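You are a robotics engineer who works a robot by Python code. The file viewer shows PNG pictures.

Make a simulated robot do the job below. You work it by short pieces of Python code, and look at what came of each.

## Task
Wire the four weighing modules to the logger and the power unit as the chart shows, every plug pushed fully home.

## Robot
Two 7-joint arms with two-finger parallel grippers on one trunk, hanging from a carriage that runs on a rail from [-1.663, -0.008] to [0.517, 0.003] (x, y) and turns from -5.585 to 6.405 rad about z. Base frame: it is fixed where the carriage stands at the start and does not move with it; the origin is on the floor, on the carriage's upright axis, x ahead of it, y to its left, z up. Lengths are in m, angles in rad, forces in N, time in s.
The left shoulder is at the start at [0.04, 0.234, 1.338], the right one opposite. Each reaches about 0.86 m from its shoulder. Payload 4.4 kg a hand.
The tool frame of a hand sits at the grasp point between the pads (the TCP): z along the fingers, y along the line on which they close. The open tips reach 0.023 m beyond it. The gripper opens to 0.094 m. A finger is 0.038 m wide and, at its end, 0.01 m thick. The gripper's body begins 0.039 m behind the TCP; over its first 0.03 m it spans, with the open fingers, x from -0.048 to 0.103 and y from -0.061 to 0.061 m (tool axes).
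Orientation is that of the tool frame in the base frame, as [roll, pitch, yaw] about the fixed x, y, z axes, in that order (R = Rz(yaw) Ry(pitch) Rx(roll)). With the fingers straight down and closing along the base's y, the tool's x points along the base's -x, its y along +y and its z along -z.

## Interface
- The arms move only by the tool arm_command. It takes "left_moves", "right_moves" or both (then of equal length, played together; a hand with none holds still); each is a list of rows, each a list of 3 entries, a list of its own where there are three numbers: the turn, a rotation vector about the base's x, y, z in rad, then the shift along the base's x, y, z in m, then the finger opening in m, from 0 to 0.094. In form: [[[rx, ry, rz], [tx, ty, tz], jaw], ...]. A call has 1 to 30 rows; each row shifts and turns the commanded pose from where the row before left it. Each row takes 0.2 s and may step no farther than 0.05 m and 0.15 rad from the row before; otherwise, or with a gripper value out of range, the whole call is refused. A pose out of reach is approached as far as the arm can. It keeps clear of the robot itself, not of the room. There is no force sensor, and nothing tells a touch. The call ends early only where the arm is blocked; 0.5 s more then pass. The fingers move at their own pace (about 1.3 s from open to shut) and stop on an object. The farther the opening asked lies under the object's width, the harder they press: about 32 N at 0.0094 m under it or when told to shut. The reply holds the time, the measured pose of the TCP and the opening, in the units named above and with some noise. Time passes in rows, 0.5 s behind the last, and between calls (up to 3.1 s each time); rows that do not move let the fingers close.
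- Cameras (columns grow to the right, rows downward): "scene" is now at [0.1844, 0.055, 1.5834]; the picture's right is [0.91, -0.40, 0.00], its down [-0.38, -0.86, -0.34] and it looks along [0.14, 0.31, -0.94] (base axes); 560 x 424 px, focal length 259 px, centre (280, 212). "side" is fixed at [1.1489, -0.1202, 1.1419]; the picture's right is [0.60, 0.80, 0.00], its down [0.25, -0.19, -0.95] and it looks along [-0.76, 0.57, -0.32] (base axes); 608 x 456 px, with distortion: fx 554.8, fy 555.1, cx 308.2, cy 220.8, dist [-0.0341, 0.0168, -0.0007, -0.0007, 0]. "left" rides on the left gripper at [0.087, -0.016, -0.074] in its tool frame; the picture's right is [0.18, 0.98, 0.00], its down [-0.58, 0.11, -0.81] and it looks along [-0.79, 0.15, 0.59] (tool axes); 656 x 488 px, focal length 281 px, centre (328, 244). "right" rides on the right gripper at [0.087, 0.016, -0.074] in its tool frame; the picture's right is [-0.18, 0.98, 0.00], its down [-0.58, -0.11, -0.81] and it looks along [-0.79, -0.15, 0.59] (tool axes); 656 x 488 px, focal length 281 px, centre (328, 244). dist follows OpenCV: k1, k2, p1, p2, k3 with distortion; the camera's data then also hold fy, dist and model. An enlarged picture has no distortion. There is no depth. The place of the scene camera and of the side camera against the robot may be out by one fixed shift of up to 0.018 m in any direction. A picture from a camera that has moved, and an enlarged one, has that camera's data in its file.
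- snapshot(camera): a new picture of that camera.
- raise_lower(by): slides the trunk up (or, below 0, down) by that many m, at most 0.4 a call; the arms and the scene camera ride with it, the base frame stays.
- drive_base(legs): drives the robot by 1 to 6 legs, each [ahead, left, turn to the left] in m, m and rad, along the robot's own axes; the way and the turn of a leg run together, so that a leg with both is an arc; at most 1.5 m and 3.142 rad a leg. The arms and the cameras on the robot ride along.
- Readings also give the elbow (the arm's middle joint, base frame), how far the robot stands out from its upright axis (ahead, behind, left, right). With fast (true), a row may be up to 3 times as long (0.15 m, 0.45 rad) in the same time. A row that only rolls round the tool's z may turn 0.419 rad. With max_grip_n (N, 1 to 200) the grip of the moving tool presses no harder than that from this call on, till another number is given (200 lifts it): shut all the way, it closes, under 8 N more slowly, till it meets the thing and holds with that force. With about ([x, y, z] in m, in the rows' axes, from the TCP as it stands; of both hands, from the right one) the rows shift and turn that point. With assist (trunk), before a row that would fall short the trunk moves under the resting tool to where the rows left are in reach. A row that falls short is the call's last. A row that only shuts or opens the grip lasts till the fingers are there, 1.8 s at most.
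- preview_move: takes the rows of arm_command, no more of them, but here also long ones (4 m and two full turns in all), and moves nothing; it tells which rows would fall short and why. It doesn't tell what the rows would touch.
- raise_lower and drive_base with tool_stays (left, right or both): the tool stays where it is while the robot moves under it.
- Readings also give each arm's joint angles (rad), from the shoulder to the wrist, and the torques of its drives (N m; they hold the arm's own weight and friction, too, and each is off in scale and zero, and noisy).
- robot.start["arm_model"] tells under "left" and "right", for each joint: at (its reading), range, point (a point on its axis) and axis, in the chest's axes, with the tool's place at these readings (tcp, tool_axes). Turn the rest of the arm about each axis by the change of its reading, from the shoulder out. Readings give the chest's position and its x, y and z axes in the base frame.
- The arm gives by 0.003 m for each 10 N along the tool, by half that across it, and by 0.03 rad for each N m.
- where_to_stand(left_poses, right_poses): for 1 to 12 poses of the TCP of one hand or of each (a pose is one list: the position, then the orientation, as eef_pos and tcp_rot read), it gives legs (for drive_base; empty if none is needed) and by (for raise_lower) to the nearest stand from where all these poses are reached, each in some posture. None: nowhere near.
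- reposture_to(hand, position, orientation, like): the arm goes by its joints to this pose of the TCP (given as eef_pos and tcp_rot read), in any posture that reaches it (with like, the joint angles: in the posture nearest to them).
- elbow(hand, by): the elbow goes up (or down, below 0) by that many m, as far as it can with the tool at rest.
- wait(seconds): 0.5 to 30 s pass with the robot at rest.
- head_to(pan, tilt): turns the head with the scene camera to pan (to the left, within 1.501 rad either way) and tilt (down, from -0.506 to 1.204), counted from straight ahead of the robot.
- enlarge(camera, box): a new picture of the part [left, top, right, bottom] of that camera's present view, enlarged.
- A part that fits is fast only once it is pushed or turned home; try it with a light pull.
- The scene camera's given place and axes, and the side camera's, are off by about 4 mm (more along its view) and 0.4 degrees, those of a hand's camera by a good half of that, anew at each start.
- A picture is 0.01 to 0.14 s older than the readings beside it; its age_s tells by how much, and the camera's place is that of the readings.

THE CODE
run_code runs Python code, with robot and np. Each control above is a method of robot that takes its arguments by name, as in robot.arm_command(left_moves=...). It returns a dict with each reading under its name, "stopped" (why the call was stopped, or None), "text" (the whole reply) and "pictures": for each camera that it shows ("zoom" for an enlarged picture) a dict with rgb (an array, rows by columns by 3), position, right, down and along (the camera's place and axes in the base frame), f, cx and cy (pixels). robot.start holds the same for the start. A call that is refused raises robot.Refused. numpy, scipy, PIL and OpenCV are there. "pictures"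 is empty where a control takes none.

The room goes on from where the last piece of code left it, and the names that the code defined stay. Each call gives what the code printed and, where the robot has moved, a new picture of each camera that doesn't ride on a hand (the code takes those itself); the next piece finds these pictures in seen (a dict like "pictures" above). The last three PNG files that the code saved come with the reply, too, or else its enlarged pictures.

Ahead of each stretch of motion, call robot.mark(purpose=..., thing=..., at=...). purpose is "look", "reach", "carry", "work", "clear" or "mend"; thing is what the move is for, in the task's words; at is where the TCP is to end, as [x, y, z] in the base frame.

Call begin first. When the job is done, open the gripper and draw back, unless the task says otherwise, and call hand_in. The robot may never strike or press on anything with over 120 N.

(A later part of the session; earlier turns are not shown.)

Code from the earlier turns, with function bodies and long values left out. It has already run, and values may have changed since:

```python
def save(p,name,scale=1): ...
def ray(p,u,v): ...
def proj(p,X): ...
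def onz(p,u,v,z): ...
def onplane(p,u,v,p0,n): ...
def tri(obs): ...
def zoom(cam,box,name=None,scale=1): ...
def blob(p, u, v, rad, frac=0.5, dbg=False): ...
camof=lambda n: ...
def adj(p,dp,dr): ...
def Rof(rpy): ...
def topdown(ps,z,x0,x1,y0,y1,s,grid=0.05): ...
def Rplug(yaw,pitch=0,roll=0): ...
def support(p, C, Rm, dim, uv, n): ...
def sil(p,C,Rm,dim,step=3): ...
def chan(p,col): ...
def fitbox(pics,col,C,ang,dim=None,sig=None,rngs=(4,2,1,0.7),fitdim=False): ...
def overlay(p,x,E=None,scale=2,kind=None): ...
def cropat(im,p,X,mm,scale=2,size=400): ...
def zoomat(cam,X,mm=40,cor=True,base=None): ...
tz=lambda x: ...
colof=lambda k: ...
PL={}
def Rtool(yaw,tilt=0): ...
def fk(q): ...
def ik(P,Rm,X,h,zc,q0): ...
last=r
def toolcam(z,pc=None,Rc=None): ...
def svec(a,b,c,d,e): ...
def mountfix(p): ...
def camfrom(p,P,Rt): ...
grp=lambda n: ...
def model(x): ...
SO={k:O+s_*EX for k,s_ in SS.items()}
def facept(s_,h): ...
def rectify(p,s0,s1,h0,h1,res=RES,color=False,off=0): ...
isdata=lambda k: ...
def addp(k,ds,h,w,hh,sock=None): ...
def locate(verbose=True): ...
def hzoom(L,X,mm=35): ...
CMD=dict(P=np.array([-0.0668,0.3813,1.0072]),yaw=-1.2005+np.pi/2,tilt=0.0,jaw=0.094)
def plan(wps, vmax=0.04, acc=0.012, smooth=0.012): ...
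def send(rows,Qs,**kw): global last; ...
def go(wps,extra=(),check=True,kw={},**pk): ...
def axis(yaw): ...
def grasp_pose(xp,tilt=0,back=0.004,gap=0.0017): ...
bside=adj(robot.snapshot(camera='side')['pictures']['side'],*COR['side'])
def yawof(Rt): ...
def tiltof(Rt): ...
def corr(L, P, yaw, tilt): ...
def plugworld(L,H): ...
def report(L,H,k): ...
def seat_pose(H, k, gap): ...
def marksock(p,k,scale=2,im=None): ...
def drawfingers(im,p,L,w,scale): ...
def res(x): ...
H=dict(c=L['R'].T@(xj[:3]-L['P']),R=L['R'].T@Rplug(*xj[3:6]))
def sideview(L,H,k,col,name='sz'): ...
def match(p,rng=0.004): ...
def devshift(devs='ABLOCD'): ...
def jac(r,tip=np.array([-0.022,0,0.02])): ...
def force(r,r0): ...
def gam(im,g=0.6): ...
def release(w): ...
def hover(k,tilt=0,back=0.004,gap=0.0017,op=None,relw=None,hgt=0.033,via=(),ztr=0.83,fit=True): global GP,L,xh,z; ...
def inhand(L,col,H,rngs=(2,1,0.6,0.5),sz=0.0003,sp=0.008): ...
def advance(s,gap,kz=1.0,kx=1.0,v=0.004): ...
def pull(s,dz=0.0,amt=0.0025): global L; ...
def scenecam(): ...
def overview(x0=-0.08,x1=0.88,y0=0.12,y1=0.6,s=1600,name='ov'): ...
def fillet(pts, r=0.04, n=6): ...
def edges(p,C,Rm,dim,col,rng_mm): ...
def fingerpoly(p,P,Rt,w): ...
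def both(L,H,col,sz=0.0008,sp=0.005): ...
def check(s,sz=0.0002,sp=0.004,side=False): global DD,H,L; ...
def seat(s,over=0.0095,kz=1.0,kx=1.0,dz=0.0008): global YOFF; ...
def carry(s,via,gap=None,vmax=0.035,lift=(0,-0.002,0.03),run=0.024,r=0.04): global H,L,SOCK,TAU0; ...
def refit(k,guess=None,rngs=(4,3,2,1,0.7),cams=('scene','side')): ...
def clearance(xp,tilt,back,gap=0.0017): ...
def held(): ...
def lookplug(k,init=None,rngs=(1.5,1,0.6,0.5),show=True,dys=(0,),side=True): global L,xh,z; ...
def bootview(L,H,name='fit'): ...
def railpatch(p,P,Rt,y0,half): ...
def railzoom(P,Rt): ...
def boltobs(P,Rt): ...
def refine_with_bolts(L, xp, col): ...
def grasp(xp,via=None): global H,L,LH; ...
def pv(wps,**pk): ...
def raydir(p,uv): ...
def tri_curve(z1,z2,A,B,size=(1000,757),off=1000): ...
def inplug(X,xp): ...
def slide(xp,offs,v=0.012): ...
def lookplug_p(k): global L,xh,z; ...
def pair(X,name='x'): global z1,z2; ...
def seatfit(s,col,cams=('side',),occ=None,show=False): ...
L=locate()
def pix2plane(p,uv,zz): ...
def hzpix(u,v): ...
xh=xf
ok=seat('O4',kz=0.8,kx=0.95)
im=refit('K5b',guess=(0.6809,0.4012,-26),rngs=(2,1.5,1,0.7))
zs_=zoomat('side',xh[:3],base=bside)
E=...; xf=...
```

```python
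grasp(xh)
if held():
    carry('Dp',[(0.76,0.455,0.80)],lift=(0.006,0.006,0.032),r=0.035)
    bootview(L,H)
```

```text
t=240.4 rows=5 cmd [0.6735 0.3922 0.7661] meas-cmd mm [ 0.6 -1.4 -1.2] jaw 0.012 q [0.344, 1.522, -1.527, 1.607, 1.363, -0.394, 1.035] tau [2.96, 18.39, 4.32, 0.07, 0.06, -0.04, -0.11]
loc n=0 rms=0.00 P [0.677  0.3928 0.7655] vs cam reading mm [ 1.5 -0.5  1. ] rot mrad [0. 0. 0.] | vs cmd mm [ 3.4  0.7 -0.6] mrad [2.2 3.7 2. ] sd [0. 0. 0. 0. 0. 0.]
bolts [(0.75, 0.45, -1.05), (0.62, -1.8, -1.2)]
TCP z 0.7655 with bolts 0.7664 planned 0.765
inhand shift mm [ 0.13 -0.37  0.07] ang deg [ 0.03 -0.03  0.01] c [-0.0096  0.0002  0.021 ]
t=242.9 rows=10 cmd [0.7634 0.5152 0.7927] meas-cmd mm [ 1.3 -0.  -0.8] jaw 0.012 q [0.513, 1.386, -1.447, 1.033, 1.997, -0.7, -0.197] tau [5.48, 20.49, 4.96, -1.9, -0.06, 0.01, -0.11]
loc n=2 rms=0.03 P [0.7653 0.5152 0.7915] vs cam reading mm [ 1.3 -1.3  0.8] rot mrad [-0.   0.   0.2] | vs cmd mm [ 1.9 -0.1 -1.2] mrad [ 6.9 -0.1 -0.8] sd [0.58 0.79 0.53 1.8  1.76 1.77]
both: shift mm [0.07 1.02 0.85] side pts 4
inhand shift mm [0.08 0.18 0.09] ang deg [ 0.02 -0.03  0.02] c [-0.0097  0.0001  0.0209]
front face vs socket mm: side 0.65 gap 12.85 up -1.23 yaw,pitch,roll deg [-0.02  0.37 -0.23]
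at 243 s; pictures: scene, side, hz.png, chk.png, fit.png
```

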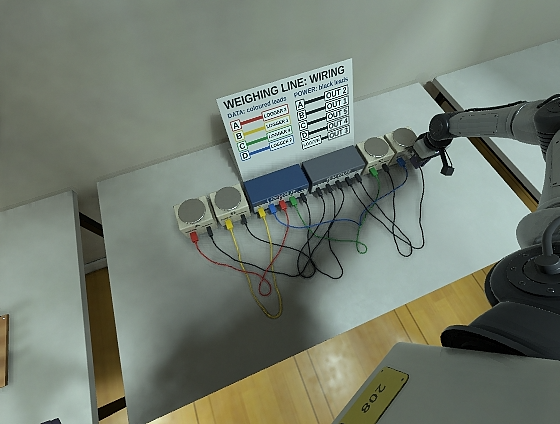

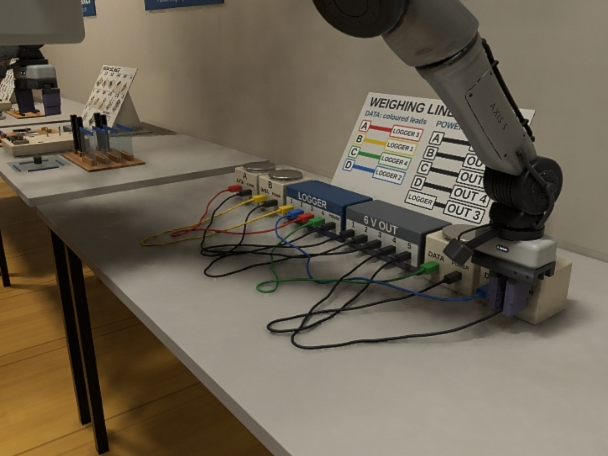

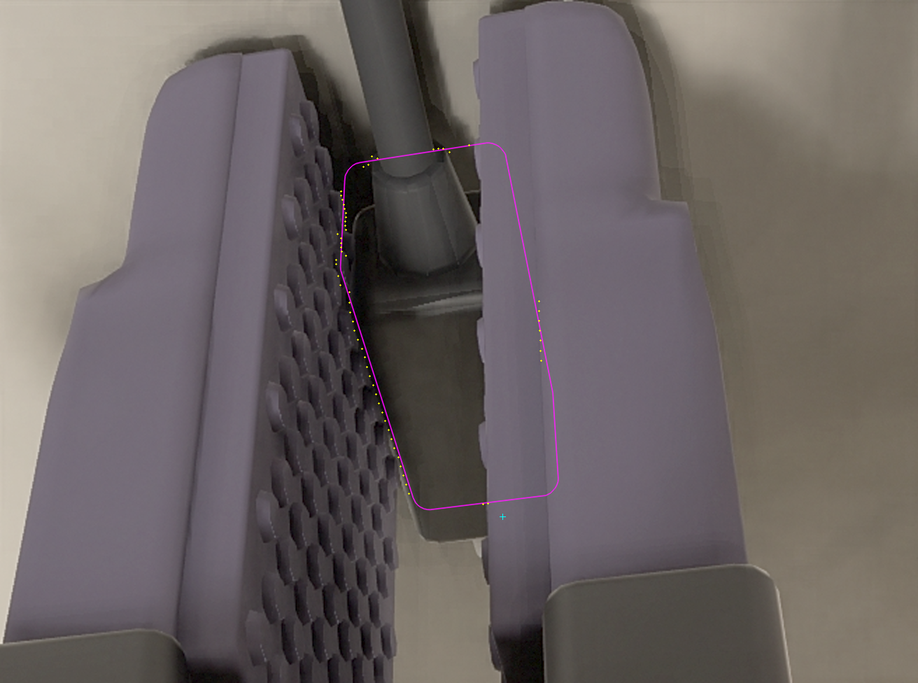

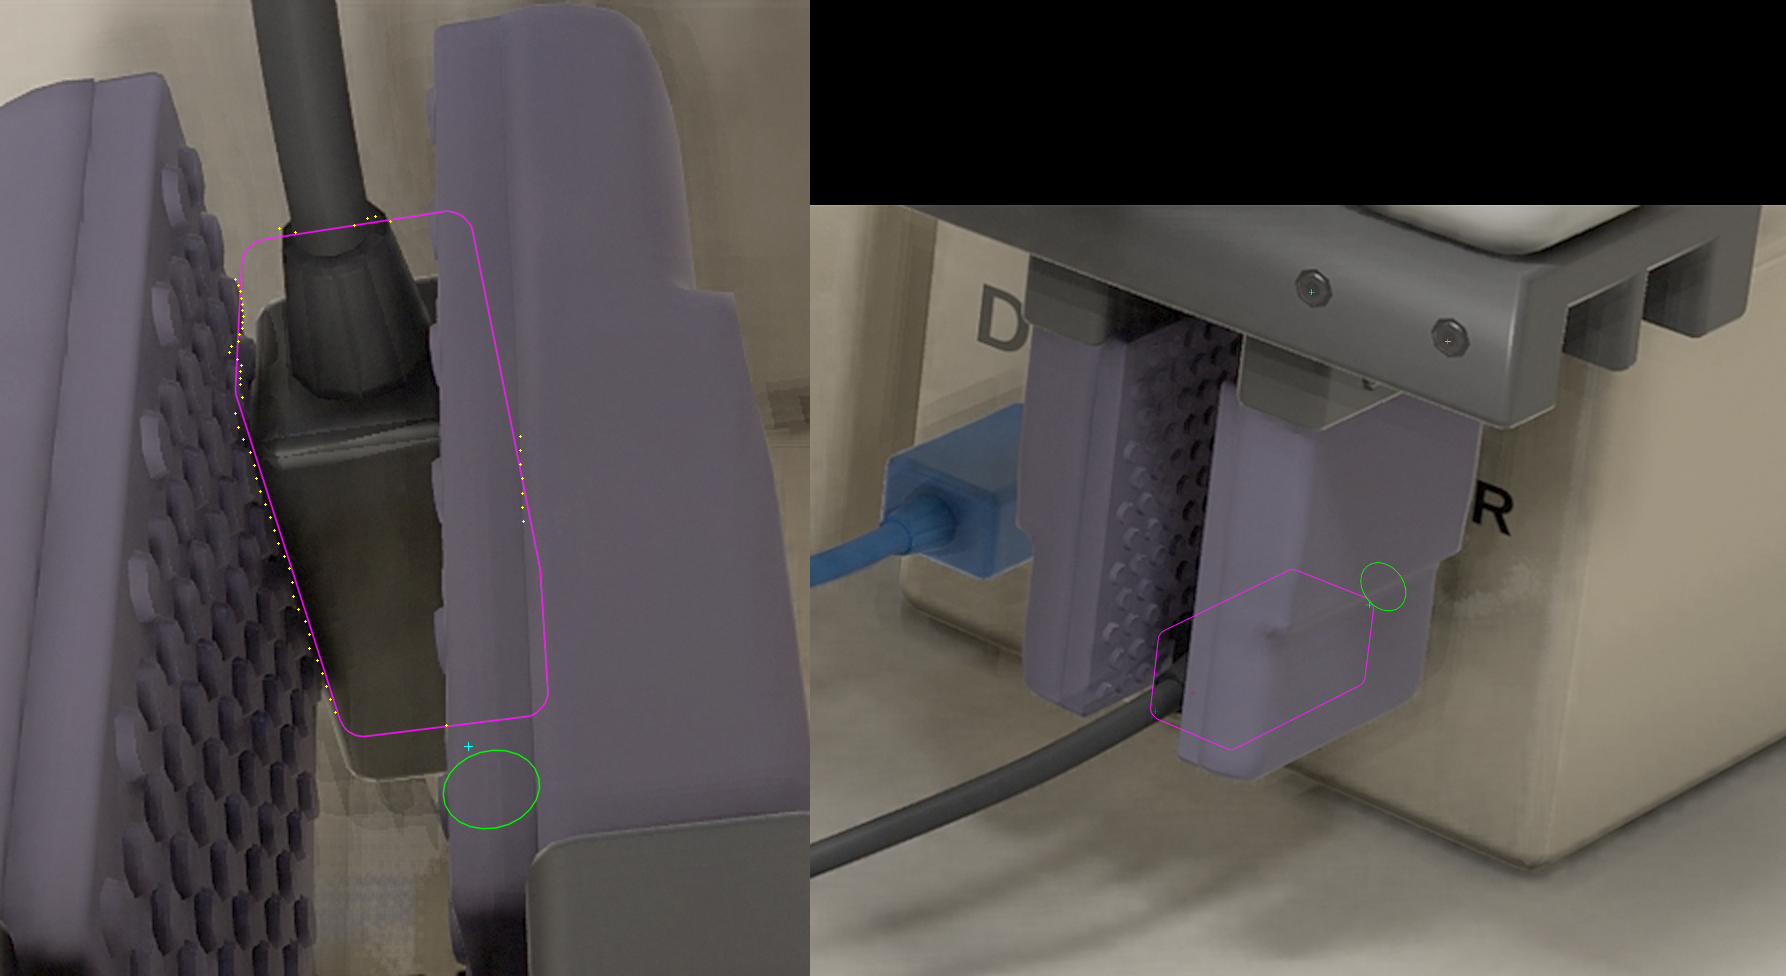

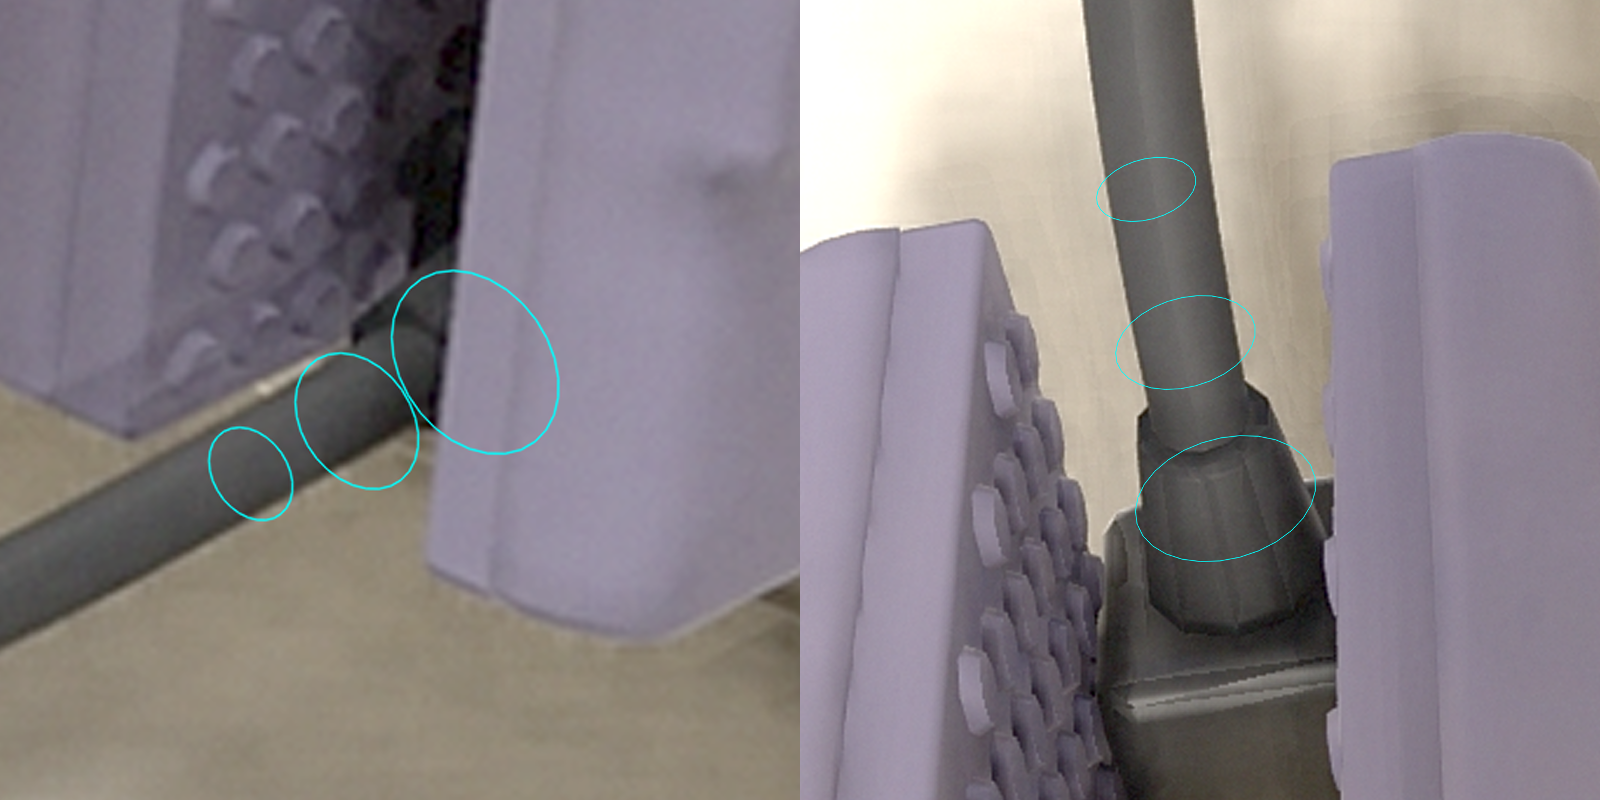

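```python
print(last['right_joint torques'])
H['c']=H['c']+H['R'][:,1]*0.0045; H['c'][1]=0.0002
L=locate(); Pb,okb=refine_with_bolts(L,None,None); print('bolts shift',((Pb-L['P'])*1000).round(2))
for i in range(2): H,im=inhand(L,'k',H,rngs=(1.5,1,0.6,0.5),sz=0.0005,sp=0.012); H['c'][1]=0.0002
z=hzoom(L,L['P']+L['R']@H['c'],28); DD=report(L,H,'Dp')
a=marksock(z,'Dp',im=gam(im)); b=sideview(L,H,'Dp','k',None); save(np.hstack([a[:,250:1060],b]),'chk')
bootview(L,H)
```

```text
[5.48, 20.49, 4.96, -1.9, -0.06, 0.01, -0.11]
loc n=2 rms=0.03 P [0.7653 0.5152 0.7915] vs cam reading mm [ 1.3 -1.3  0.8] rot mrad [-0.   0.   0.2] | vs cmd mm [ 1.9 -0.1 -1.2] mrad [ 6.9 -0.1 -0.8] sd [0.58 0.79 0.53 1.8  1.76 1.77]
bolts [(0.96, 0.3, -0.45), (0.94, 0.3, -0.45)]
bolts shift [0.19 0.17 0.36]
inhand shift mm [ 0.1  -0.58  0.44] ang deg [ 0.02 -0.45  0.  ] c [-0.0137  0.0001  0.0204]
inhand shift mm [ 0.06 -0.21  0.23] ang deg [ 0.02 -0.37  0.01] c [-0.0135  0.0001  0.0202]
front face vs socket mm: side 0.56 gap 9.14 up -0.75 yaw,pitch,roll deg [ 0.02 -0.45 -0.21]
at 243 s; pictures: chk.png, fit.png
```

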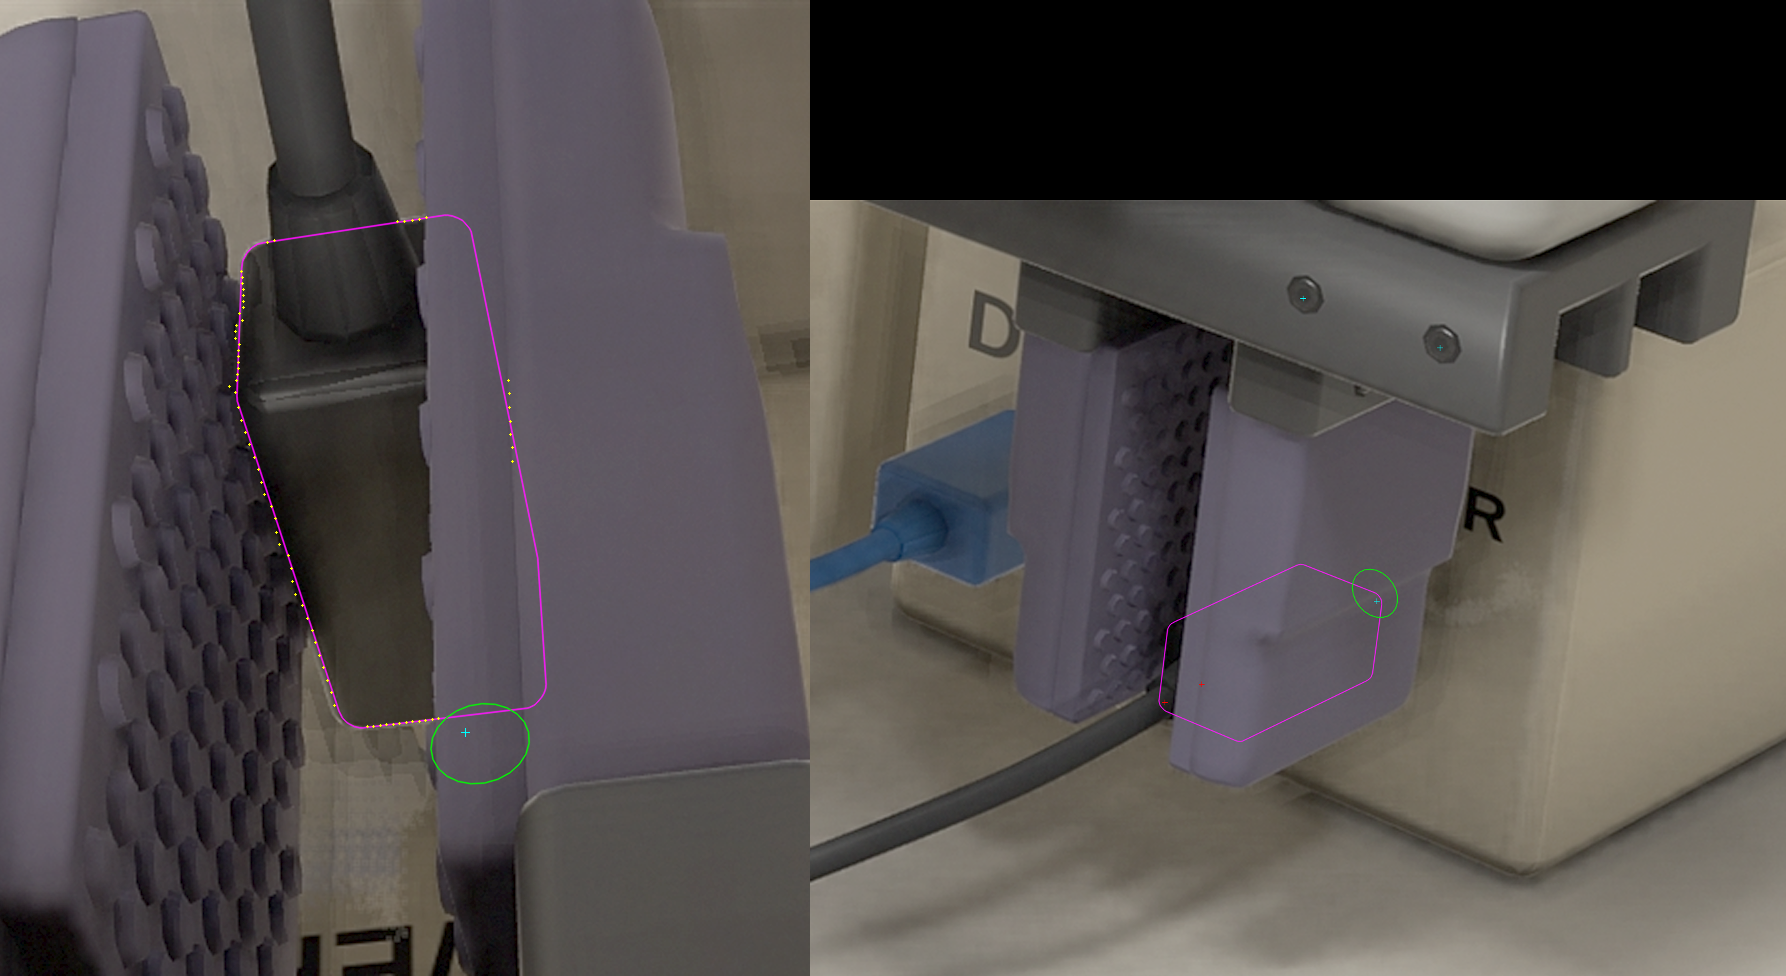

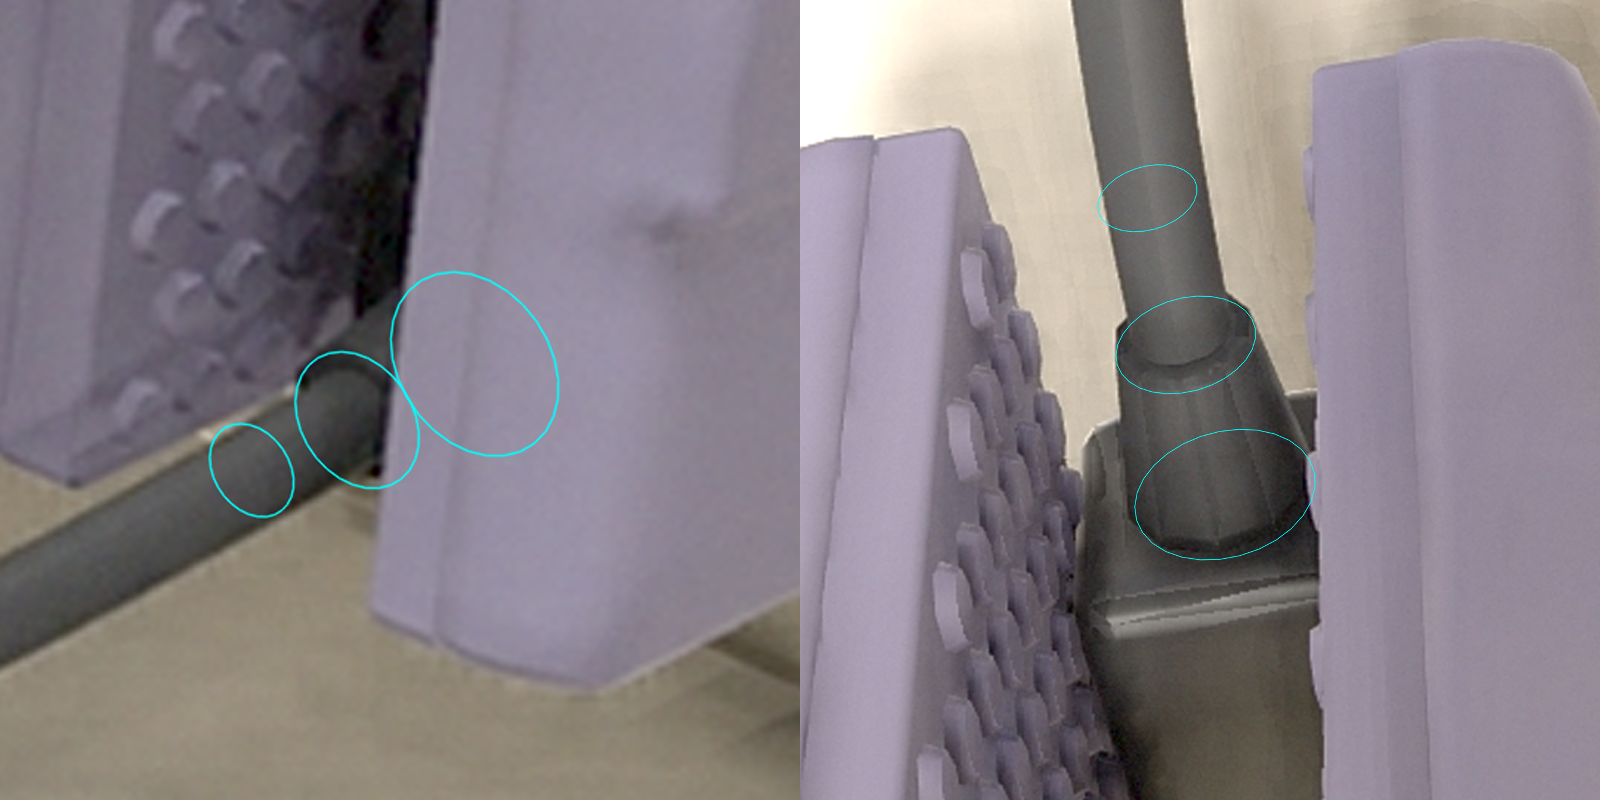

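```python
ok=seat('Dp',kz=0.9,kx=1.0)
print(ok)
bootview(L,H)
```

```text
t=244.2 rows=5 cmd [0.7628 0.5339 0.7941] meas-cmd mm [ 0.2 -8.7 -1.3] jaw 0.0119 q [0.539, 1.351, -1.429, 0.969, 1.983, -0.759, -0.216] tau [10.22, 18.81, 8.68, -3.64, 0.08, 2.24, -0.04]
force N [ 2.1 13.  -4.5] resid [ 0.17 -0.46  0.15 -0.57  0.04 -0.08  0.02]
loc n=5 rms=0.01 P [0.7646 0.5255 0.792 ] vs cam reading mm [ 2.1 -2.3  0.5] rot mrad [-0.   0.   0.4] | vs cmd mm [ 1.8 -8.4 -2.2] mrad [-11.6  -0.    2.3] sd [0.12 0.29 0.23 1.8  1.5  1.63]
inhand shift mm [0.04 0.03 0.01] ang deg [ 0.01 -0.01  0.01] c [-0.0135  0.0002  0.0202]
front face vs socket mm: side -0.14 gap -0.80 up -0.78 yaw,pitch,roll deg [ 0.2  -1.52 -0.19]
t=245.2 rows=3 cmd [0.7628 0.5227 0.7933] meas-cmd mm [-0.1  2.2 -0.9] jaw 0.0119 q [0.524, 1.363, -1.433, 0.997, 1.981, -0.728, -0.197] tau [4.12, 19.92, 3.77, -1.29, 0.34, -1.19, -0.3]
force N [-3.3 -6.3  3.7] resid [ 0.05 -0.38 -0.08 -0.87  0.2  -0.05 -0.12]
loc n=5 rms=0.01 P [0.7643 0.5254 0.7914] vs cam reading mm [ 0.8 -1.8 -0. ] rot mrad [-0.1  0.1  0.1] | vs cmd mm [ 1.5  2.7 -2. ] mrad [ 5.  -2.1 -0.5] sd [0.12 0.29 0.22 1.8  1.49 1.64]
inhand shift mm [ 0.05 -0.    0.01] ang deg [ 0.01 -0.01  0.01] c [-0.0135  0.0002  0.0202]
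front face vs socket mm: side -0.27 gap -1.12 up -0.92 yaw,pitch,roll deg [ 0.05 -0.59 -0.3 ]
moved under pull mm -0.33
True
at 245 s; pictures: scene, side, chk.png, fit.png
```

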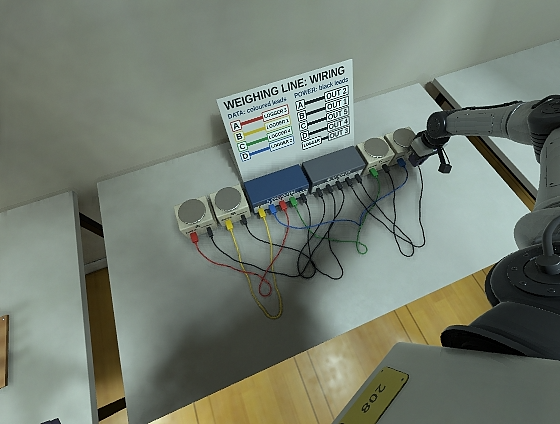

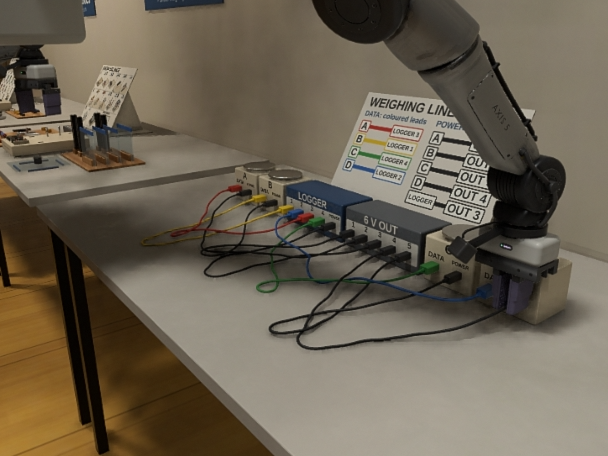

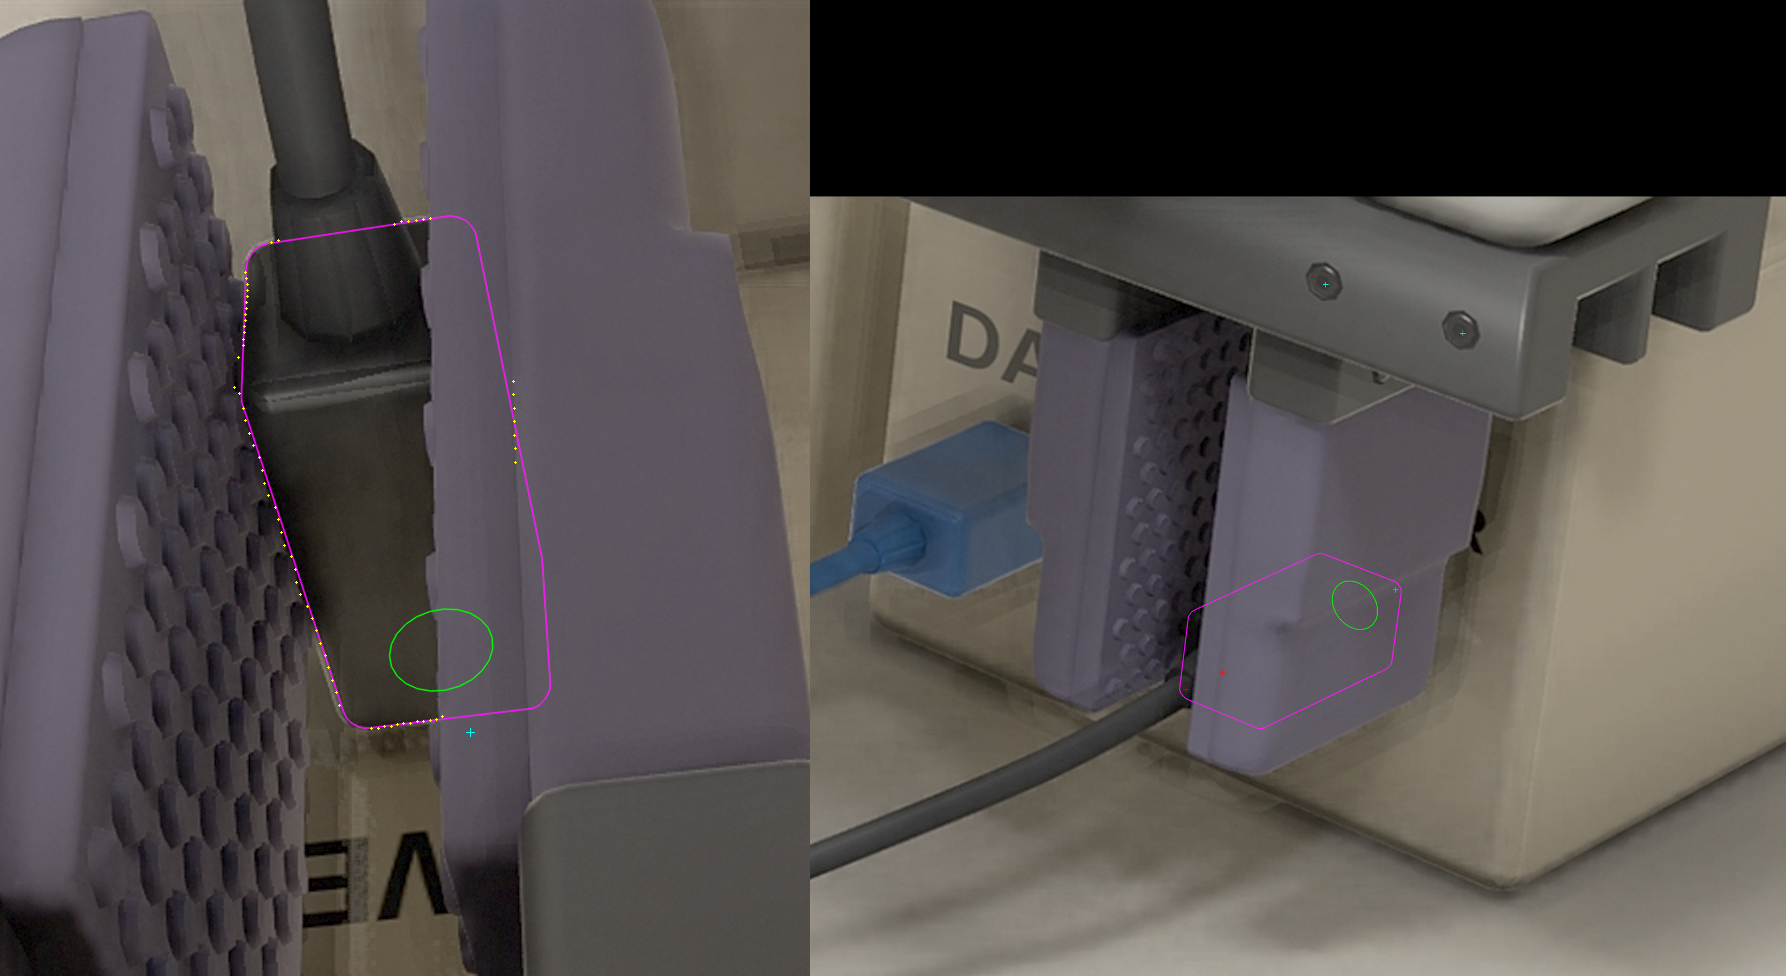

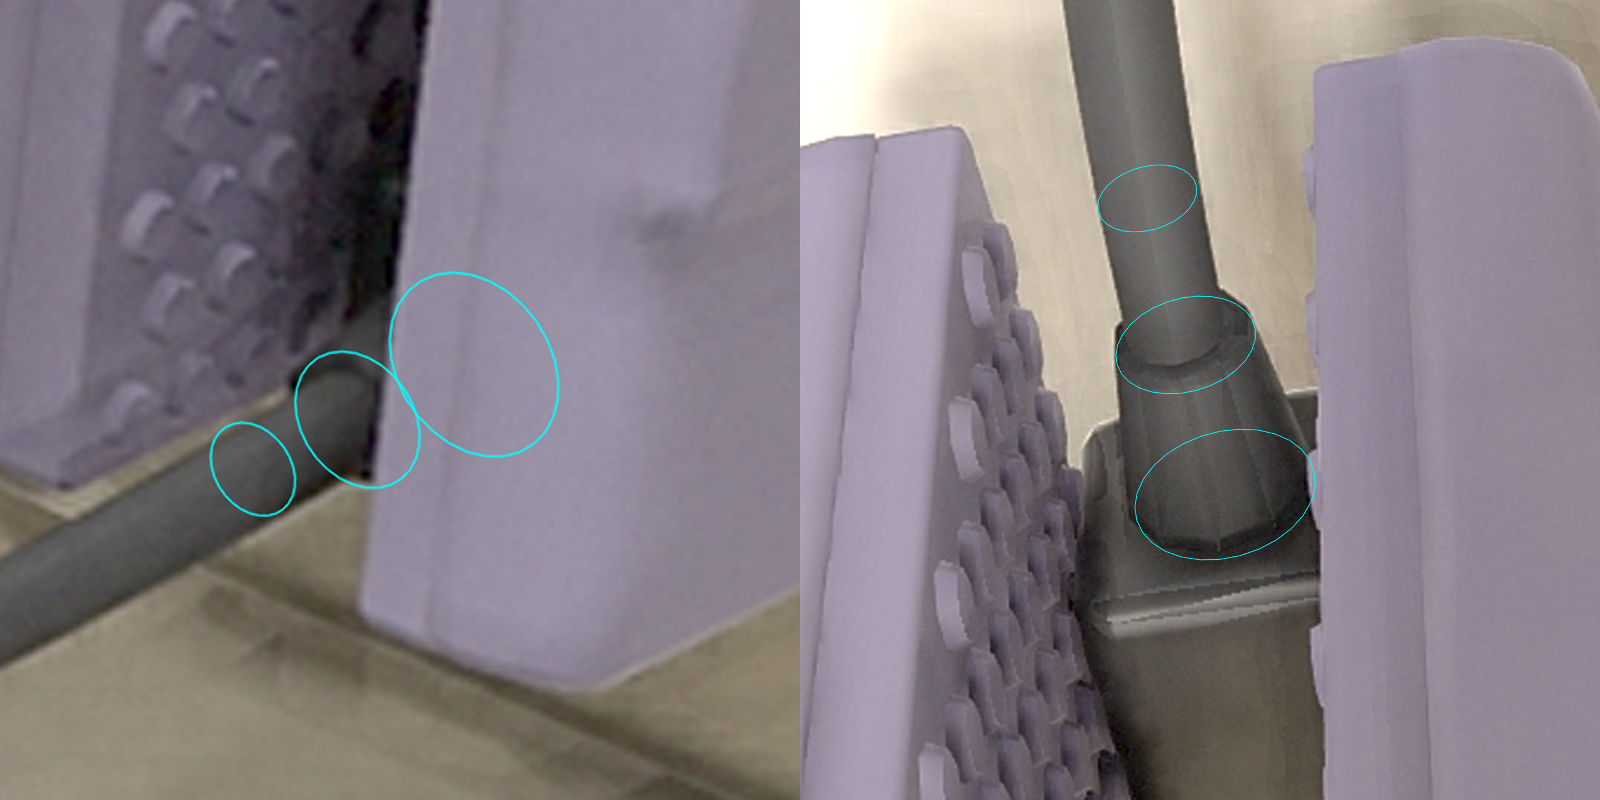

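```python
P0=CMD['P'].copy(); end=np.array([0.80,0.36,0.98])
robot.mark(purpose='clear',thing='the wired modules',at=end.tolist())
if release(0.020):
    pts=fillet([P0,P0+[0,-0.003,0.035],end],0.02)
    d=np.cumsum([np.linalg.norm(b-a) for a,b in zip([P0]+pts[:-1],pts)])
    go([(p_,CMD['yaw'],CMD['tilt'],0.020 if di<0.035 else 0.06,0.014 if di<0.03 else 0.04) for p_,di in zip(pts,d)],smooth=0.002)
overview()
z2=zoom('side',[130,80,600,400]); save(gam(np.asarray(z2['rgb'])),'y',2)
```

```text
t=246.1 rows=1 cmd [0.7628 0.5227 0.7933] meas-cmd mm [ 0.5 -0.9 -0.2] jaw 0.0199 q [0.52, 1.372, -1.433, 1.011, 1.983, -0.723, -0.194] tau [5.48, 18.82, 5.17, -2.34, 0.2, -0.05, -0.1]
t=248.7 rows=11 cmd [0.8  0.36 0.98] meas-cmd mm [ 0.6 -2.6 -0.2] jaw 0.0597 q [0.555, 2.058, -1.614, 1.726, 2.072, -0.599, -0.241] tau [-1.3, 17.95, 4.78, -2.49, 0.22, -0.23, -0.17]
at 249 s; pictures: scene, side, ov.png, y.png
```

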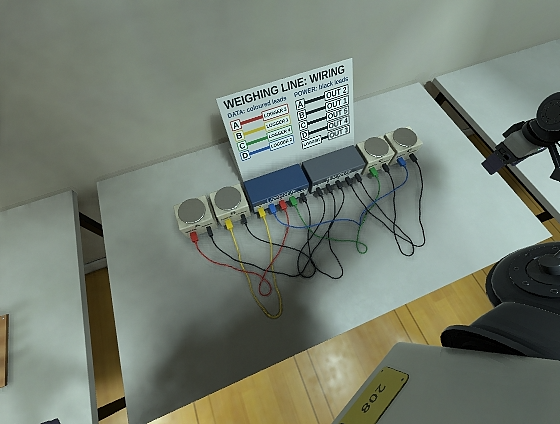

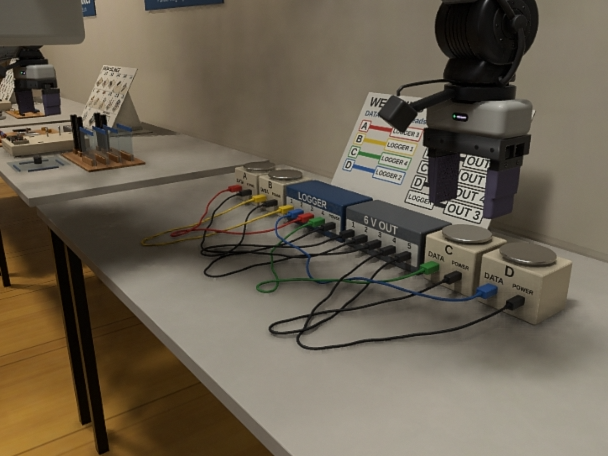

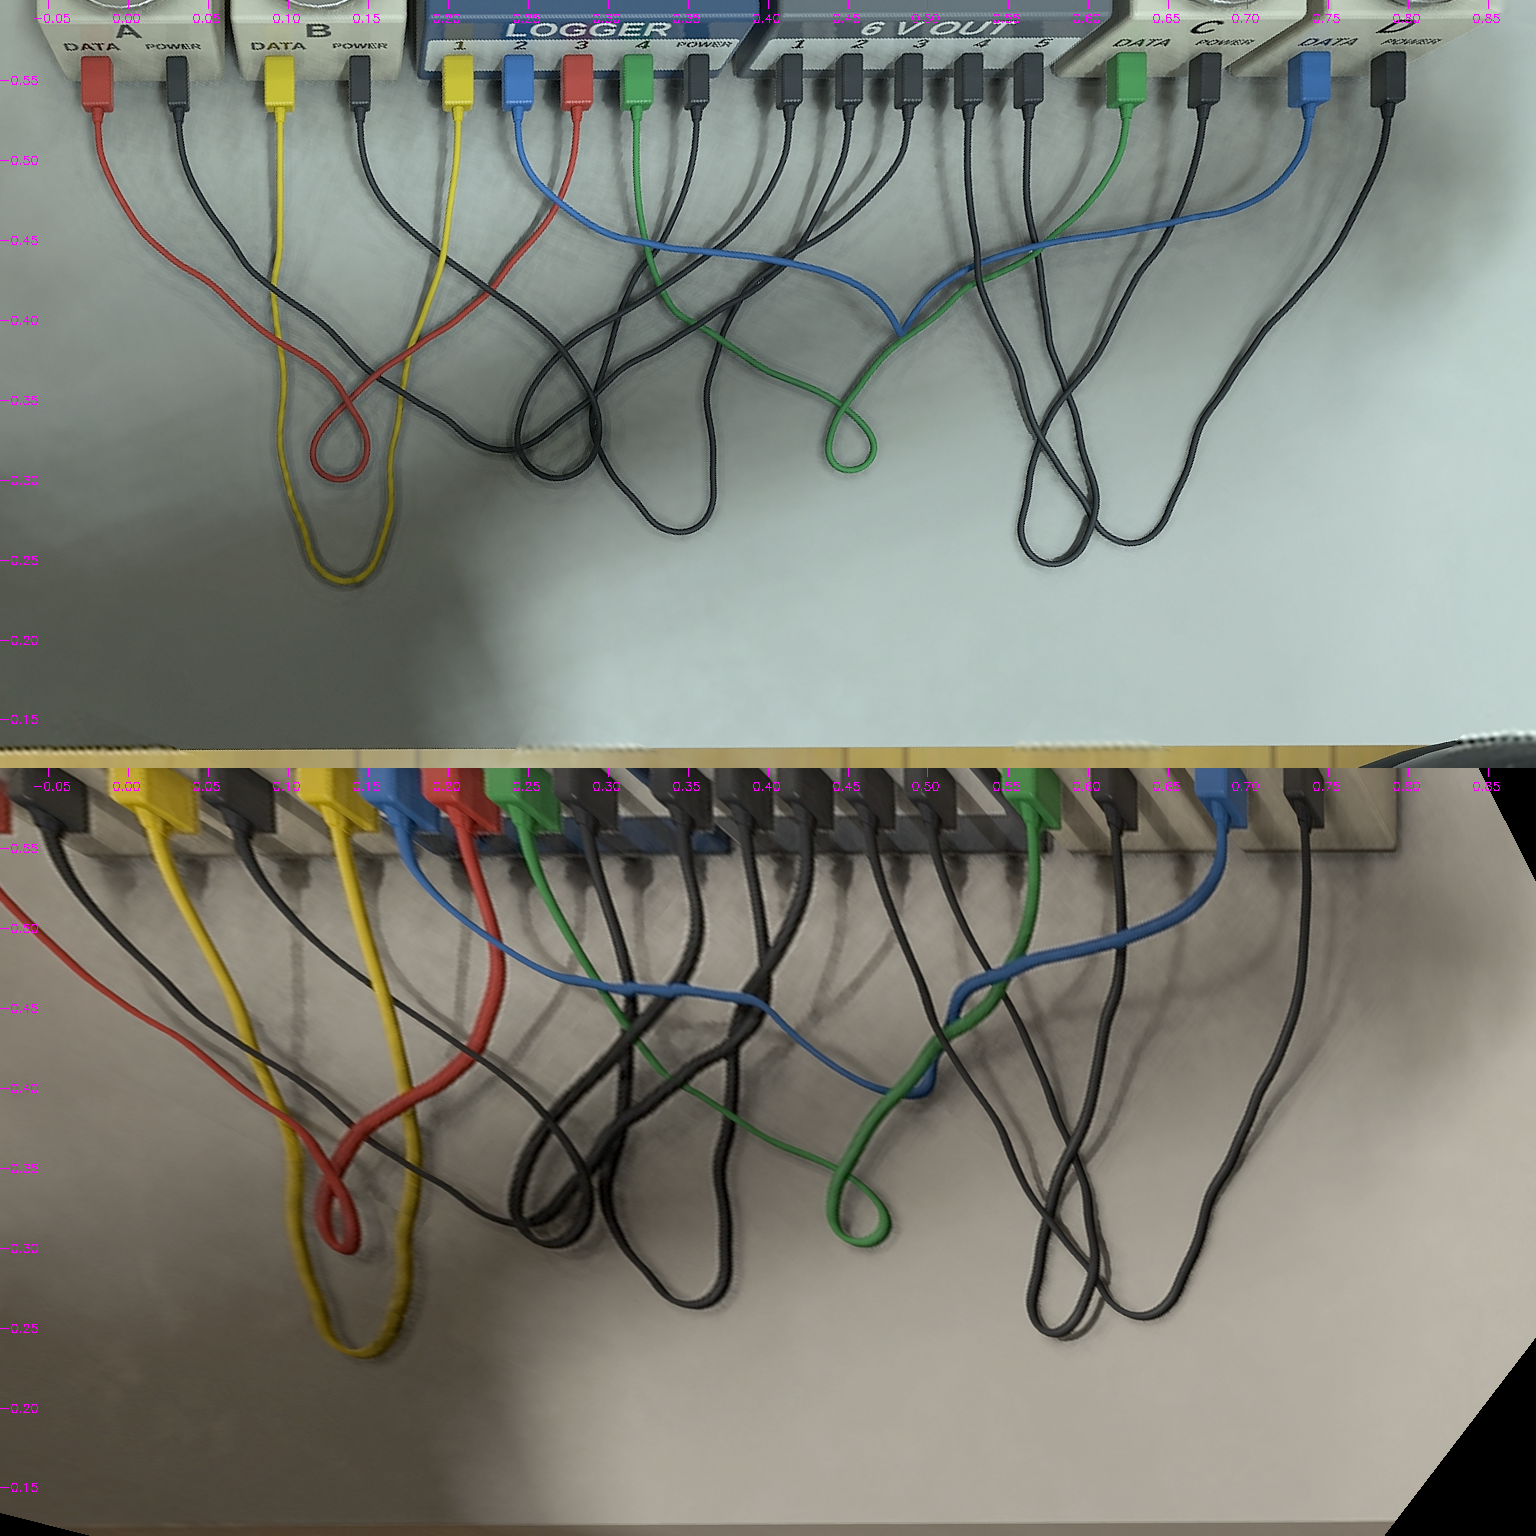

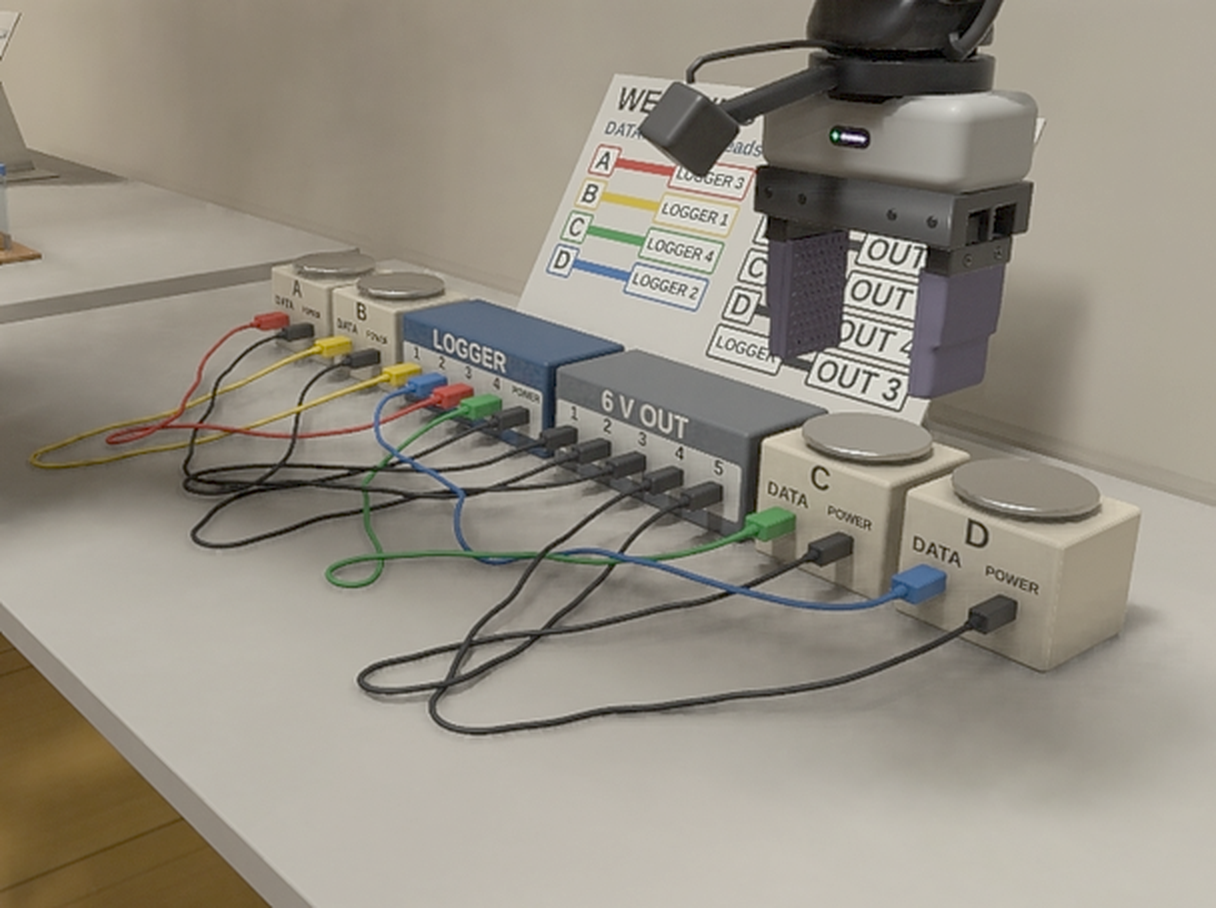

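```python
print(SO.keys() if hasattr(SO,'keys') else SO)
r=robot.snapshot(camera='scene'); 
r2=robot.snapshot(camera='side')
from PIL import Image
Image.fromarray(r['pictures']['scene']['rgb']).resize((1120,848)).save('f_scene.png')
Image.fromarray(r2['pictures']['side']['rgb']).resize((1216,912)).save('f_side.png')
print(r2['text'])
```

```text
dict_keys(['Ad', 'Ap', 'Bd', 'Bp', 'L1', 'L2', 'L3', 'L4', 'Lp', 'O1', 'O2', 'O3', 'O4', 'O5', 'Cd', 'Cp', 'Dd', 'Dp'])
(s, col, cams=('side',), occ=None, show=False)
taken
at 249 s; pictures: f_scene.png, f_side.png
```

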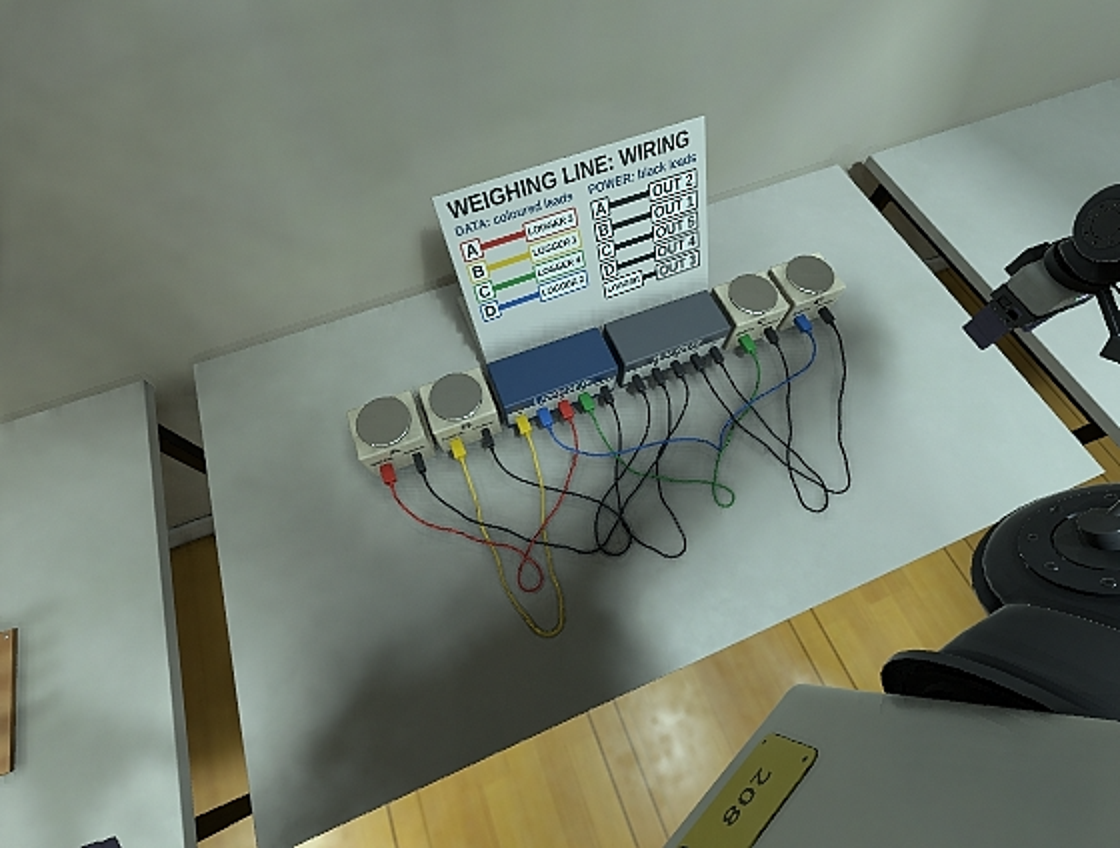

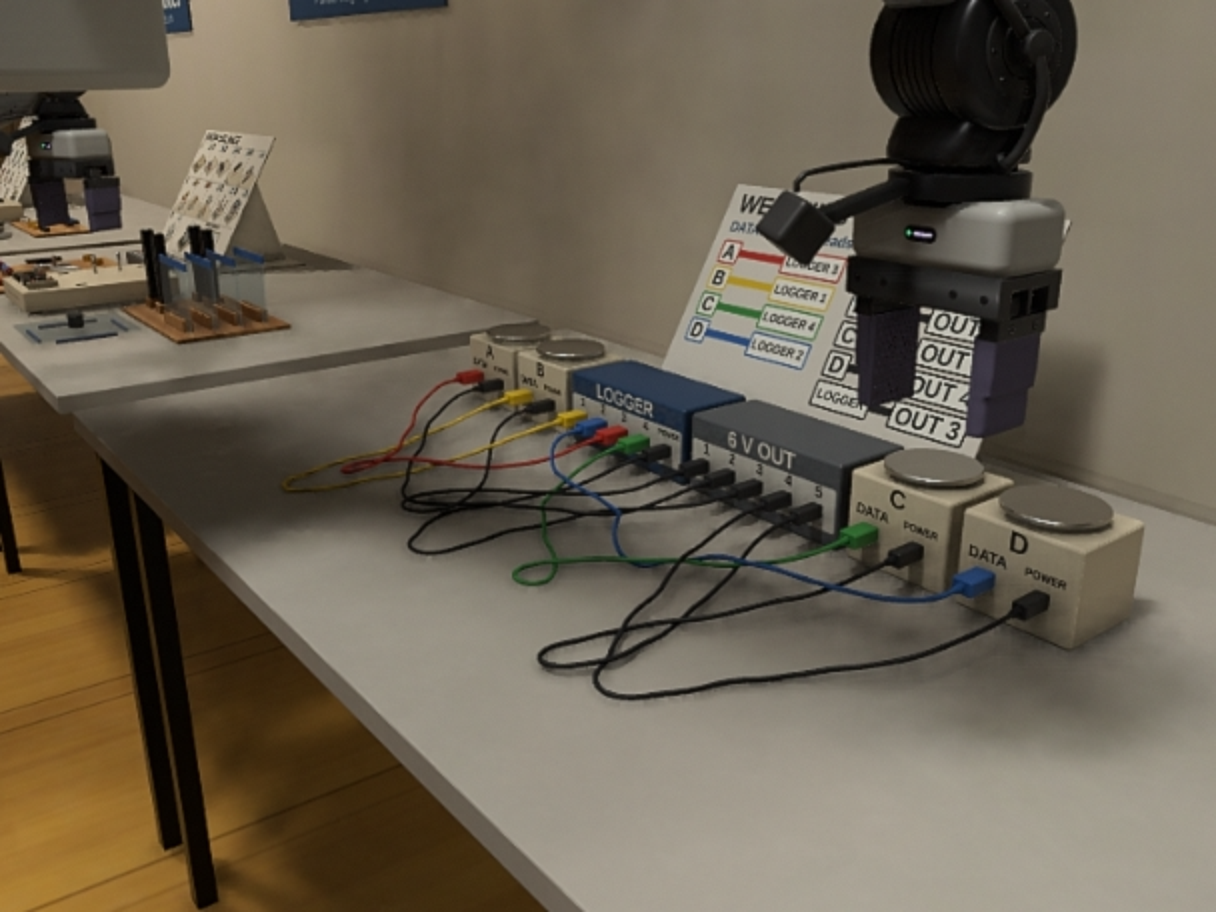

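```python
cols={'Ad':colof('Rb'),'L3':colof('Rb'),'Bd':colof('Ya'),'L1':colof('Ya'),'Cd':colof('Ga'),'L4':colof('Ga'),'Dd':colof('Ba'),'L2':colof('Ba')}
ims=[]
for s in SO:
    try:
        ims.append(seatfit(s,cols.get(s,'k'),cams=('side',)))
    except Exception as e:
        print(s,'err',e)
        ims.append(np.zeros((450,450,3),np.uint8))
print([i.shape for i in ims][:2])
g1=np.vstack([np.hstack(ims[i:i+3]) for i in (0,3,6)])
g2=np.vstack([np.hstack(ims[i:i+3]) for i in (9,12,15)])
save(g1,'fit1'); save(g2,'fit2')
```

```text
Ad side -0.11 gap -0.00 up 0.18 [55]
Ap side -0.10 gap -0.27 up -0.13 [25]
Bd side -0.11 gap 0.29 up 0.02 [56]
Bp side -0.10 gap -0.23 up -0.22 [30]
L1 side -0.10 gap -0.24 up -0.10 [50]
L2 side -0.11 gap -0.25 up 0.07 [58]
L3 side -0.11 gap 0.32 up 0.09 [59]
L4 side -0.11 gap -0.19 up 0.01 [64]
Lp side -0.10 gap -0.65 up -0.20 [27]
O1 side -0.10 gap -0.93 up -0.15 [23]
O2 side -0.10 gap -0.68 up -0.14 [33]
O3 side -0.11 gap -0.96 up 0.02 [33]
O4 side -0.10 gap -1.16 up -0.17 [36]
O5 side -0.09 gap -1.08 up -0.29 [37]
Cd side -0.11 gap -0.26 up -0.07 [79]
Cp side -0.11 gap 0.45 up -0.16 [42]
Dd side -0.10 gap -0.75 up -0.15 [96]
Dp side -0.10 gap -0.25 up -0.20 [48]
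[(450, 450, 3), (450, 450, 3)]
at 249 s; pictures: fit1.png, fit2.png
```

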